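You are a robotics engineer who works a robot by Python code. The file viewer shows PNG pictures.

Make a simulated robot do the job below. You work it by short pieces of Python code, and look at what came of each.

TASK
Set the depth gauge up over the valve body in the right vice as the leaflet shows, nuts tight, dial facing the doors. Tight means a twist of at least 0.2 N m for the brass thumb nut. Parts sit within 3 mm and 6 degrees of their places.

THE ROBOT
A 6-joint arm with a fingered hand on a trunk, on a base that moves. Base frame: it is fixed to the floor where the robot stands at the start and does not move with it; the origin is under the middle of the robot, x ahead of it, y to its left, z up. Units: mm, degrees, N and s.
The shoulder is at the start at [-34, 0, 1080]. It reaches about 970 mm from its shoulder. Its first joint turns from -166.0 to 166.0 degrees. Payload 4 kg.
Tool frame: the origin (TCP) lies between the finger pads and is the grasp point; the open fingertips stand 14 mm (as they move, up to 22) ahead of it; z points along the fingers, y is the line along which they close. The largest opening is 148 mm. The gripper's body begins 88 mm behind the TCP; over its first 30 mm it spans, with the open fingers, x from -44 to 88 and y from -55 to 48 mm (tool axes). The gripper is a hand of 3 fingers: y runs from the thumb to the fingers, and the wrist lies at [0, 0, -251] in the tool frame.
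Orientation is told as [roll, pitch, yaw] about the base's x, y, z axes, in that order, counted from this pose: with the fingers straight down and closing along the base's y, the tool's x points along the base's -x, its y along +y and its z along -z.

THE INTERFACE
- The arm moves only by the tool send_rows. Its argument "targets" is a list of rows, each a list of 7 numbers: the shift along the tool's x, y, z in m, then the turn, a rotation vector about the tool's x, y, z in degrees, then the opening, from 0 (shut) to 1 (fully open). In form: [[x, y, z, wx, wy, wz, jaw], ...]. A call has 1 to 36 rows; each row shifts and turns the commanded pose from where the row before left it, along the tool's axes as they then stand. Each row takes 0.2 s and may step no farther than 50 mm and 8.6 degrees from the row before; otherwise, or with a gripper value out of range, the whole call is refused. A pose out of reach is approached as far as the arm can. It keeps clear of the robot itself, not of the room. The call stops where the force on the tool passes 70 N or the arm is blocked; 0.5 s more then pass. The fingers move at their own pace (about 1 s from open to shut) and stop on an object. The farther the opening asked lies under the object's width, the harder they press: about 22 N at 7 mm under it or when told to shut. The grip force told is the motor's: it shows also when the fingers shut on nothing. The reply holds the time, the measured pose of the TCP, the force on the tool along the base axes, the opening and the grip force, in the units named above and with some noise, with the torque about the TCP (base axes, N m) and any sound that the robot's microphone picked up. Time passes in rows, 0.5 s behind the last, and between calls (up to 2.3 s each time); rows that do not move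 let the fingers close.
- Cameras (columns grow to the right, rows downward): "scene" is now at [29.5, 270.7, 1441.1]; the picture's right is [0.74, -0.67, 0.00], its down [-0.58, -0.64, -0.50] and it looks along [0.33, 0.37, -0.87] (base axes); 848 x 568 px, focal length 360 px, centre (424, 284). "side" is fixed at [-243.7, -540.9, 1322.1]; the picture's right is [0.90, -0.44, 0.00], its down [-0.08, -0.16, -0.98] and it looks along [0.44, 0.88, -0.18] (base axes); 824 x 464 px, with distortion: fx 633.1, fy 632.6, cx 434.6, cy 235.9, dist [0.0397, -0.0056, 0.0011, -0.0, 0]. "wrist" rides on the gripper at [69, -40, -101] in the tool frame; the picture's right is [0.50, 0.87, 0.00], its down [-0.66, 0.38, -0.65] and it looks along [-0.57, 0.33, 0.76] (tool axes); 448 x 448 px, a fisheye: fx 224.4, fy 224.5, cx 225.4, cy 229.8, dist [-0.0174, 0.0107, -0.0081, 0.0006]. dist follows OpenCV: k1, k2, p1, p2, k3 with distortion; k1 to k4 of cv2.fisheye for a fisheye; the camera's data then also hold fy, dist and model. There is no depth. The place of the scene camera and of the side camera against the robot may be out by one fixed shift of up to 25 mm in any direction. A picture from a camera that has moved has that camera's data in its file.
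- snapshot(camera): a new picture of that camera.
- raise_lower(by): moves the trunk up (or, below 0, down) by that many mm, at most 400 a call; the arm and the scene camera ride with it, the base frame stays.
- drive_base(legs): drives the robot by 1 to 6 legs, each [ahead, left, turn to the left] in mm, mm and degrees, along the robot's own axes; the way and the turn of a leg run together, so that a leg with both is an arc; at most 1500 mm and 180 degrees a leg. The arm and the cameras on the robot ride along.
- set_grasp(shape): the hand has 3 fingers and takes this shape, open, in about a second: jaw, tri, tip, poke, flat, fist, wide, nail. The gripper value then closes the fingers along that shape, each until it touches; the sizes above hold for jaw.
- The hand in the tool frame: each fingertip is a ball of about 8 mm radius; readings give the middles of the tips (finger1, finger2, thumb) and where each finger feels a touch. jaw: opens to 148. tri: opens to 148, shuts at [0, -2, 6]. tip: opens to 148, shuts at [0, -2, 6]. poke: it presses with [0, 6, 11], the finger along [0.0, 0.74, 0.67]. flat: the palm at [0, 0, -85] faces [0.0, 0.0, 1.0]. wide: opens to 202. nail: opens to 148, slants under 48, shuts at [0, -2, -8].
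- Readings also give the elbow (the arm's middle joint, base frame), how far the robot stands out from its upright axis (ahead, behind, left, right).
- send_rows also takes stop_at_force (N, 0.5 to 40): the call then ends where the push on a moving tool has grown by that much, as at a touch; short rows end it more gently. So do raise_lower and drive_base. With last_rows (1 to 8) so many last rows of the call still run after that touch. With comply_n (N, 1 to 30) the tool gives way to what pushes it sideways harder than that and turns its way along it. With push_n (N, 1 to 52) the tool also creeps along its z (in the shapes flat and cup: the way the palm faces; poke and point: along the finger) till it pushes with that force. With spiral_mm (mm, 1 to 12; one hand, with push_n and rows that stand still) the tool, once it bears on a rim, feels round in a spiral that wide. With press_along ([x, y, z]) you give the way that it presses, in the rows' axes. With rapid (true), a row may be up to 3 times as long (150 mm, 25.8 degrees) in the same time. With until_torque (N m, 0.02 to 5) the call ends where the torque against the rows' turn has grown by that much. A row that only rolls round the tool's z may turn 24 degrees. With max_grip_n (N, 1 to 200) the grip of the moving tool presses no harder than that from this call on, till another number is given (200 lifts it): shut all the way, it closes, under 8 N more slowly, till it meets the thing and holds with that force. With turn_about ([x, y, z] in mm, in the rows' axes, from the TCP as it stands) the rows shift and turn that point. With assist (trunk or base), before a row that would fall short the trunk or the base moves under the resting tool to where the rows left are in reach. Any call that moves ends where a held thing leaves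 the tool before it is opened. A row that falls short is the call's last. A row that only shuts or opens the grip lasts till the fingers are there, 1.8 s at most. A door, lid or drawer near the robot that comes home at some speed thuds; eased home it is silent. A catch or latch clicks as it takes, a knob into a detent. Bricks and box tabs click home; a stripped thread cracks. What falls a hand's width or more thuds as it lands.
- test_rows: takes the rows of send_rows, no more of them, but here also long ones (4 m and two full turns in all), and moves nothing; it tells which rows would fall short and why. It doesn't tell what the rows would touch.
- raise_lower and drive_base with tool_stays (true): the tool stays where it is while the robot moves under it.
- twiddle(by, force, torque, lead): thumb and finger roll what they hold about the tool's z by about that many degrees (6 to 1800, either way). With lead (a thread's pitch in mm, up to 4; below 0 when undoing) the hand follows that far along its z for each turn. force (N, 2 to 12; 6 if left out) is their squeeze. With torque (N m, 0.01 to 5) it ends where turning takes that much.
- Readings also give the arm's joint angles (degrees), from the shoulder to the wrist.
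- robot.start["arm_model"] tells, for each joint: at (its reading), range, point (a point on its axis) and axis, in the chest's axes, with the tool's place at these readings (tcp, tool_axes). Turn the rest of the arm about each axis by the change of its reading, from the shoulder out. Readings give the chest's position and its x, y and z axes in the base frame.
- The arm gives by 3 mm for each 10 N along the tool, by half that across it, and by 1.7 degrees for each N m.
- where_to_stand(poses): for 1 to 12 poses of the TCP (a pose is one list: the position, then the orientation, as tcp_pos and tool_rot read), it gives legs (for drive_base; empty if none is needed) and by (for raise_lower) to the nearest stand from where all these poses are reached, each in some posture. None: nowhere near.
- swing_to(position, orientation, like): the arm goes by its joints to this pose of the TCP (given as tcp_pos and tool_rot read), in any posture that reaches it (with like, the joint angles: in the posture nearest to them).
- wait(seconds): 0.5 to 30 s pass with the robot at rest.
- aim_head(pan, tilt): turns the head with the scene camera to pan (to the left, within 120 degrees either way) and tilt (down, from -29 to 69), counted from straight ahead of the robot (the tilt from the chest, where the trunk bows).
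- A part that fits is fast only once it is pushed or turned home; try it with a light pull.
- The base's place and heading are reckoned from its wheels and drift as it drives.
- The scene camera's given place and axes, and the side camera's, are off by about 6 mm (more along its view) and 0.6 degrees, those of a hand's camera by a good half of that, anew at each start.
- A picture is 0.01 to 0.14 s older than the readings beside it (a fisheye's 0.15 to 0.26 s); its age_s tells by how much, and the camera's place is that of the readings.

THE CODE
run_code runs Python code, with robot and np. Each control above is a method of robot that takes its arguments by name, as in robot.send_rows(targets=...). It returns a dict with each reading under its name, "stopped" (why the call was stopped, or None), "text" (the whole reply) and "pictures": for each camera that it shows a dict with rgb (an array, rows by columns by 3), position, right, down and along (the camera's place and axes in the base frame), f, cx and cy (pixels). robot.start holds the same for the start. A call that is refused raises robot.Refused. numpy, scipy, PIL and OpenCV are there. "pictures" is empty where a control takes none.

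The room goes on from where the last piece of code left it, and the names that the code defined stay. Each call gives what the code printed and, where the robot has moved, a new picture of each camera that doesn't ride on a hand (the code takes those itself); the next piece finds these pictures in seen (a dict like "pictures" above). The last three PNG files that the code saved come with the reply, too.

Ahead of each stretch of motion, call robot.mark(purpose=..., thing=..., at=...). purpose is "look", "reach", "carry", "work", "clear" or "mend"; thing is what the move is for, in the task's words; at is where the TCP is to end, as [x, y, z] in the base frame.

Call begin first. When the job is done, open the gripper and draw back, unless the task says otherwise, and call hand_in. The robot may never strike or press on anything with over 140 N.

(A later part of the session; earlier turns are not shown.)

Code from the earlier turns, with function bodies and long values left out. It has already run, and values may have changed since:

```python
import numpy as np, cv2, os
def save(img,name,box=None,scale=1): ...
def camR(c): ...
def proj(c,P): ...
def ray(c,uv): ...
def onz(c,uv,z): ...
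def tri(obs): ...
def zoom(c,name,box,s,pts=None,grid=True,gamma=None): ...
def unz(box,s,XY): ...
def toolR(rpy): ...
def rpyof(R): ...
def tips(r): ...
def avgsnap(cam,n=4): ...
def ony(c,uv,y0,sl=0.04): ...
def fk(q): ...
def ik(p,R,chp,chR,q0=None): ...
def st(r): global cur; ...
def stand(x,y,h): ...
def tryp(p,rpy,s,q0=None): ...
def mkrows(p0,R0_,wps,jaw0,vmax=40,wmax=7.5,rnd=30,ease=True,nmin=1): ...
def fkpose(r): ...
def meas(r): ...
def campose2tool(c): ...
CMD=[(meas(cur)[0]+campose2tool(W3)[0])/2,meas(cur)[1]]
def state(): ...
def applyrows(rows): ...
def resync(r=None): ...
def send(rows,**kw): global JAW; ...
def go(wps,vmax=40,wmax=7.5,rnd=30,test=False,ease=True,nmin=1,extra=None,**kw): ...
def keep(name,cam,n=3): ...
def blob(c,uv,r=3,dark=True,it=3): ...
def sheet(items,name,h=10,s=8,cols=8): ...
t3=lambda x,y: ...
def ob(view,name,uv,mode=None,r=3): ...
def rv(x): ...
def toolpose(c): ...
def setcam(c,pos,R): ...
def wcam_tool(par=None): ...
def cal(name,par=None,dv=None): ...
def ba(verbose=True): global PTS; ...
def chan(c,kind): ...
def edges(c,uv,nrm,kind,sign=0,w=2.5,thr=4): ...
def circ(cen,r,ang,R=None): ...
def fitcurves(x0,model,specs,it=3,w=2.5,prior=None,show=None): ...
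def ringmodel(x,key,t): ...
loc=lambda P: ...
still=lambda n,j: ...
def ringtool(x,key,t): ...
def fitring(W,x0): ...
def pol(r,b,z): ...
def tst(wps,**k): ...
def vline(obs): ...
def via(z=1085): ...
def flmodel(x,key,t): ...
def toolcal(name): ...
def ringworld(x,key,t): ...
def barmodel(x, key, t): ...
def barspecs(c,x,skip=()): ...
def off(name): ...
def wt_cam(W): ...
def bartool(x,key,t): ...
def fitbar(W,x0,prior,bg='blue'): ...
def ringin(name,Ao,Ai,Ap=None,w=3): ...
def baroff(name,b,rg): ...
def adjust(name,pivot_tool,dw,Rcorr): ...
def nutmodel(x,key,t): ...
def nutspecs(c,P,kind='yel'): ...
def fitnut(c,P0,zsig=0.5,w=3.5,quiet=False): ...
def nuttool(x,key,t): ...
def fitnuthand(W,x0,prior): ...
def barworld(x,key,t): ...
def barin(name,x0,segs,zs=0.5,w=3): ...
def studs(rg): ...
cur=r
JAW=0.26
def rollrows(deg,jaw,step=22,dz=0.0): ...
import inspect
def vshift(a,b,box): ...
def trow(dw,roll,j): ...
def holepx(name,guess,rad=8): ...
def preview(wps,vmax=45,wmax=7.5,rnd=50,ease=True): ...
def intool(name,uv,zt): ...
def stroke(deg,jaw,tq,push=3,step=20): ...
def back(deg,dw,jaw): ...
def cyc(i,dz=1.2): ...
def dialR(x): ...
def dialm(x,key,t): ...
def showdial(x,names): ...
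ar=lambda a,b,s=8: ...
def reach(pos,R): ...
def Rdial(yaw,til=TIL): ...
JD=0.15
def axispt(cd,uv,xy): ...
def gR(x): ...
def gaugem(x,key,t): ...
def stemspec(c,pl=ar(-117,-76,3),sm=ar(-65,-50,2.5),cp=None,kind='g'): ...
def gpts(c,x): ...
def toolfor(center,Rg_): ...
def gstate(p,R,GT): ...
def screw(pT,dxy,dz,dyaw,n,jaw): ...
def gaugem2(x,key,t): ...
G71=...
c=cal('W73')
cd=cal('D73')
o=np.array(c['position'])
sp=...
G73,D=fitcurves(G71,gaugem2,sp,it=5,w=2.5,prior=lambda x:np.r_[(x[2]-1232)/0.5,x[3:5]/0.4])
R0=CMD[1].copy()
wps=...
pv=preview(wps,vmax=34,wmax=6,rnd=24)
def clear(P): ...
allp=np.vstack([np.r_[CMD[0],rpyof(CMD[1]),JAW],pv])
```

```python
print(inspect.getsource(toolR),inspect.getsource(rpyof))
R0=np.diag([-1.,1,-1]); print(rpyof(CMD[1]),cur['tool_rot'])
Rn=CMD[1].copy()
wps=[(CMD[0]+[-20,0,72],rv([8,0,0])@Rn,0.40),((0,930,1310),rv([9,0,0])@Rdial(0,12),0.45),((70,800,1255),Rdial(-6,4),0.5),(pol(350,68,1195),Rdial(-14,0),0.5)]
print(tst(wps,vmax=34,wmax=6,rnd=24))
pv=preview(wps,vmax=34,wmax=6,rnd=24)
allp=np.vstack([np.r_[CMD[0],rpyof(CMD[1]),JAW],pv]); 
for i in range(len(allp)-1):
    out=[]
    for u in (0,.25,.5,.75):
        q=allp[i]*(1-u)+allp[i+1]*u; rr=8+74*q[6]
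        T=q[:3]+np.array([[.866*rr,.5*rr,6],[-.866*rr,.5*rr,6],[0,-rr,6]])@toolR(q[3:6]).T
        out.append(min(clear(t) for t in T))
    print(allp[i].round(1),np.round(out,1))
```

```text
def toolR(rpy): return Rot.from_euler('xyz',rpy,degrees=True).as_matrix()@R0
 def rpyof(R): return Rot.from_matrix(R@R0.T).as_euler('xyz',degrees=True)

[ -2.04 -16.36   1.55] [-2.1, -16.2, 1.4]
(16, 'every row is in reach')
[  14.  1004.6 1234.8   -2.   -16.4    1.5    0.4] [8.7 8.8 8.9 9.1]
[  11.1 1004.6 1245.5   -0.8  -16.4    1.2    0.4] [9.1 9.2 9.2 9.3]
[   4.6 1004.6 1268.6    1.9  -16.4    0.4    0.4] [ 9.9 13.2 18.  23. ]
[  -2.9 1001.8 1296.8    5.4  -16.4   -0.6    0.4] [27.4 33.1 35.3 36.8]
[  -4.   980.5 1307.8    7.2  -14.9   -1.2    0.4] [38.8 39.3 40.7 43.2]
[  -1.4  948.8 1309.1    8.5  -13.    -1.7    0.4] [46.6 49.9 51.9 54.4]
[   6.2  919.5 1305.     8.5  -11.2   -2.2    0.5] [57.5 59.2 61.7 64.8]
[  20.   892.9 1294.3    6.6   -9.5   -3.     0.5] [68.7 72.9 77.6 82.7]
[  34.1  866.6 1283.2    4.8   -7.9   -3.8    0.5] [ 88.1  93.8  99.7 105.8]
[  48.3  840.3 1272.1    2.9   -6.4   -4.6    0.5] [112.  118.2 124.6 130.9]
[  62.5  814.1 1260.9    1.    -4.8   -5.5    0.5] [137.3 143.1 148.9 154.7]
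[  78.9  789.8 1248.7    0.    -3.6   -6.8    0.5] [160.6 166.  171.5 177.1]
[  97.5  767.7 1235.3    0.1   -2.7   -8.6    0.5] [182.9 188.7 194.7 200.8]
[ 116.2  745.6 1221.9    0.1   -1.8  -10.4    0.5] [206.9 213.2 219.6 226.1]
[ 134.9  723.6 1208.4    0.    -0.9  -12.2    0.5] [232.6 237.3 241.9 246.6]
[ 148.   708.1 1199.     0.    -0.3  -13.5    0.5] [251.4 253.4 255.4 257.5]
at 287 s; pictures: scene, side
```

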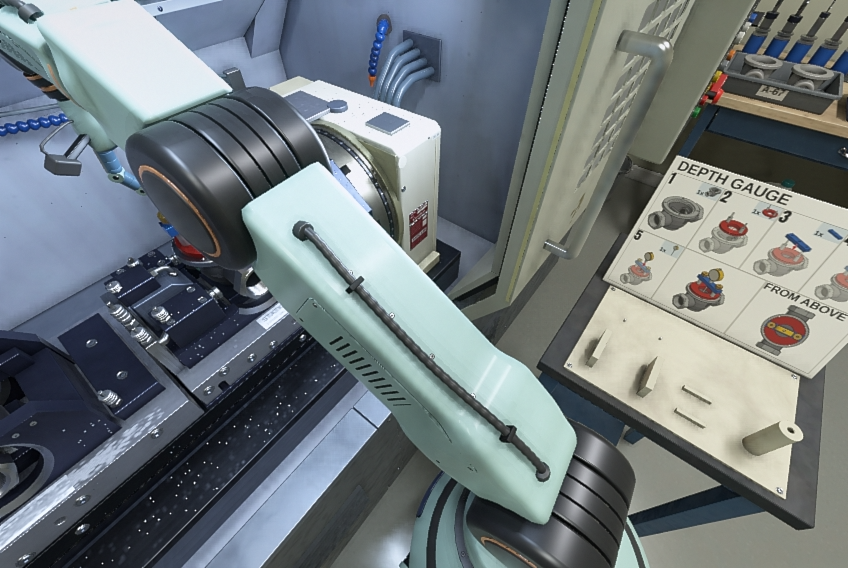

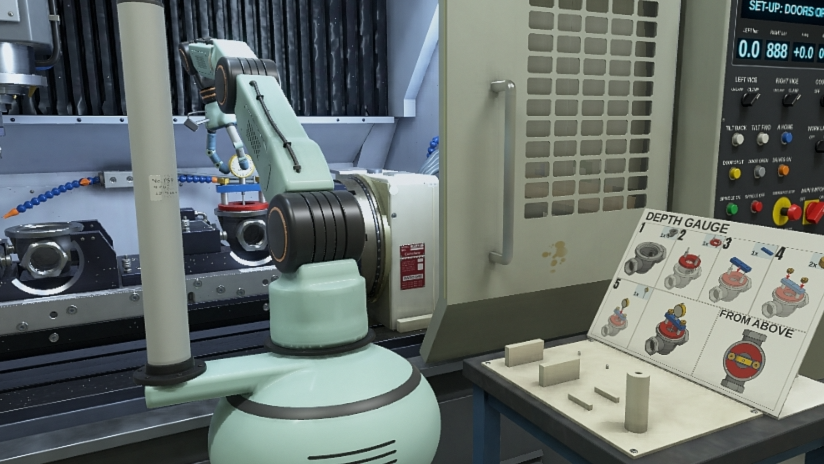

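```python
def cm(x,key,t): return circ([x[0],x[1],x[2]],x[3],t)
res={}
for n,angR,angF in [('W68',np.r_[ar(-110,-30,6),ar(30,150,6),ar(205,250,6)],ar(30,330,6)),('W70',np.r_[ar(50,140,6),ar(205,300,6)],ar(60,290,6)),('W73',np.r_[ar(70,140,6),ar(205,290,6)],ar(80,280,6))]:
    c=cal(n)
    xr,Dr=fitcurves([14,995.3,1141,57.5],cm,[(c,'o',angR,'rg',0)],it=4,w=2.5,prior=lambda x:[(x[2]-1141)/.05])
    res[n]=(xr,Dr)
c=cal('W68'); pts=np.vstack([proj(c,circ([14,995.3,1130.5],rr,ar(0,360,10))) for rr in (66,)]+[res['W68'][1][0][3]])
zoom(c,'a.png',(180,35,315,160),7.5,pts=pts)
zoom(cal('W70'),'b.png',(170,45,320,180),7)
```

```text
fit [  13.91  995.01 1141.     57.43] +- [0.13 0.08 0.05 0.07] ['41:0.10']
fit [  13.24  995.64 1141.     57.49] +- [0.15 0.07 0.05 0.07] ['31:0.11']
fit [  14.28  996.12 1141.     57.47] +- [0.15 0.07 0.05 0.08] ['27:0.09']
at 287 s; pictures: a.png, b.png
```

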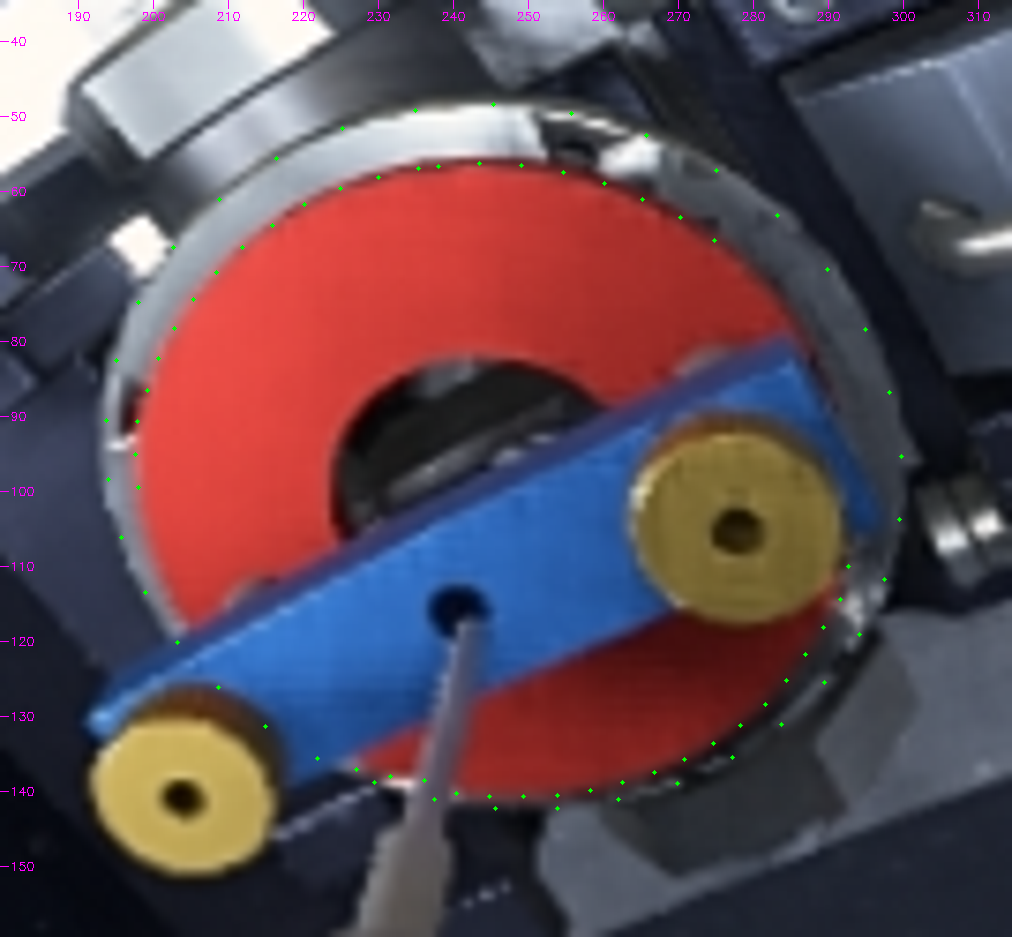

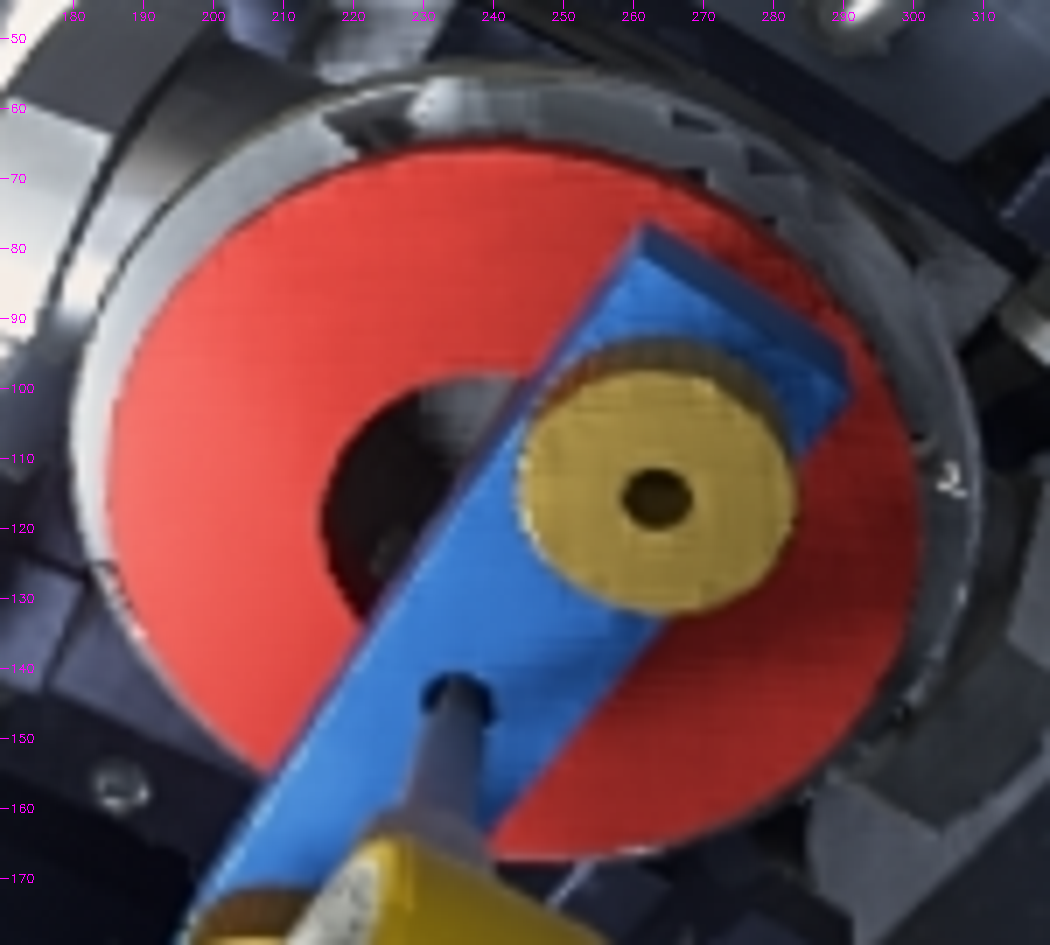

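```python
robot.mark(purpose='clear',thing='dial gauge',at=[float(v) for v in pol(350,68,1195)])
r=go(wps,vmax=34,wmax=6,rnd=24)
keep('D74','side',n=8); keep('S74','scene',n=8); cs=cal('S74'); cd=cal('D74')
xg=np.array([13.9,995.3,1231,0,0,1.5])
o=np.array(cs['position'])
zoom(cs,'a.png',(130,120,310,320),5)
zoom(cd,'b.png',(200,135,290,225),9)
zoom(cs,'c.png',(150,135,230,215),11,pts=np.vstack([proj(cs,gaugem(xg,(k,),ar(0,360,15))) for k in 'fb']))
```

```text
clock: 290.4 | stopped: None | tcp_pos: [154.8, 700.0, 1193.5] | tool_rot: [0.1, 0.1, -14.0] | force: [-1.0, 0.2, 0.3] | ft_torque: [-0.02, 0.0, -0.01] | width: 73.5 | gripper_force: 0.1 | fingertips: [[37.6, 22.1, 6.1], [-39.1, 20.8, 5.4], [0.2, -45.9, 6.2]] | joint angles: [19.4, -6.8, 0.0, 116.4, 1.5, 66.7, -9.8]
   joints allow a turn about the tool's z of : [180.0, -160.0]
   cmd [ 153.61  701.51 1195.  ] [  0.   0. -14.] meas-cmd [ 1.19 -1.51 -1.5 ]
at 290 s; pictures: scene, side, a.png, b.png, c.png
```

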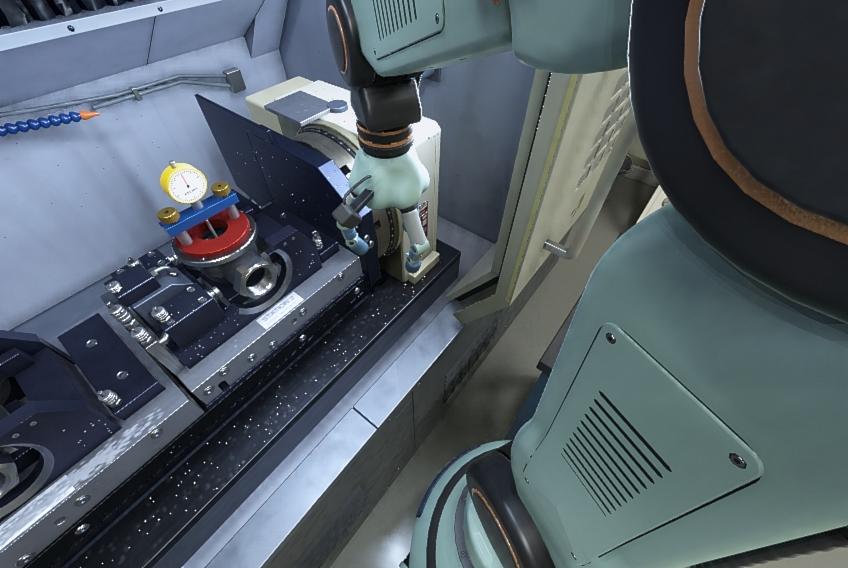

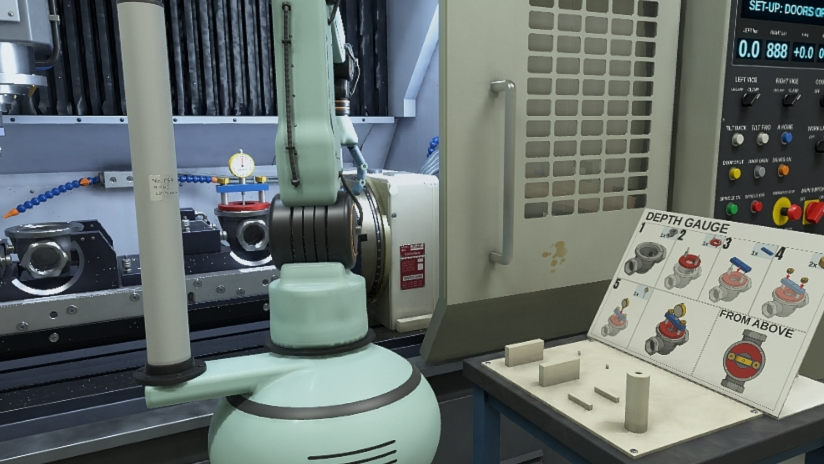

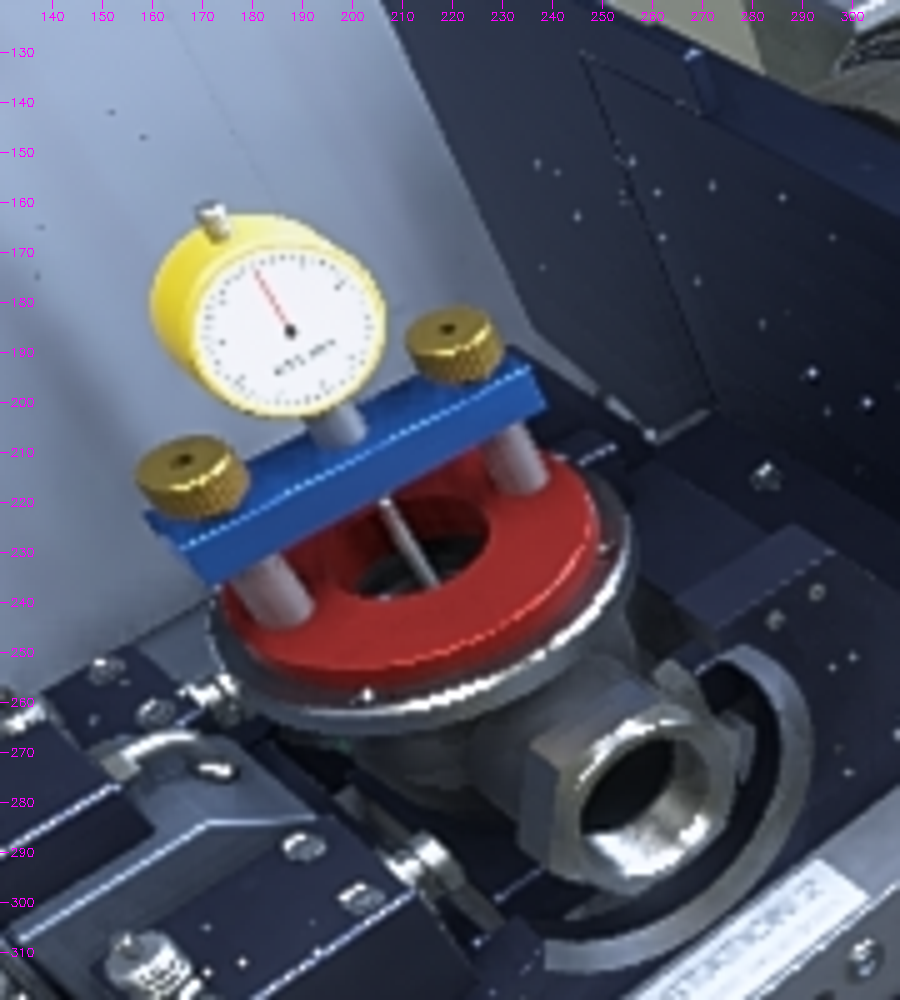

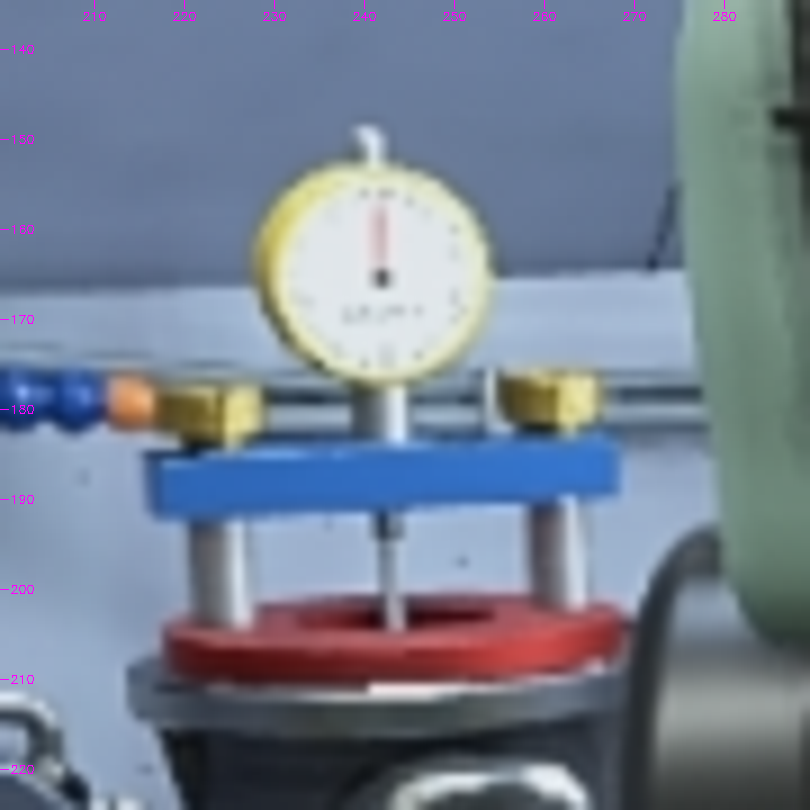

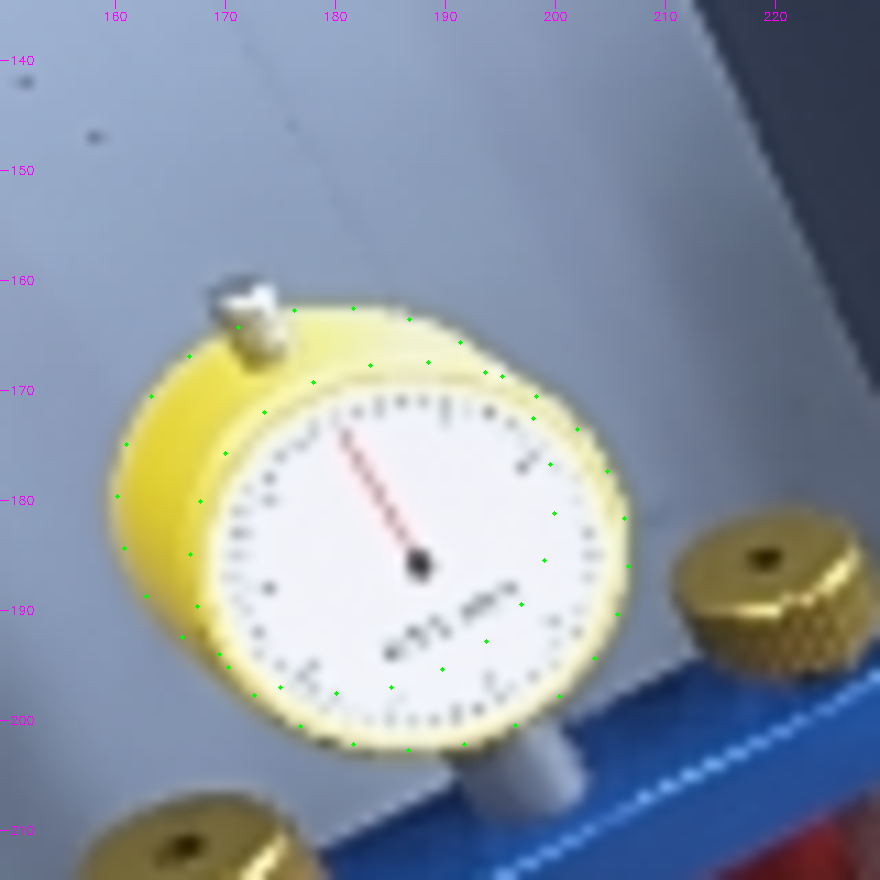

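Request:
hand_in()

```text
Handed in.
```

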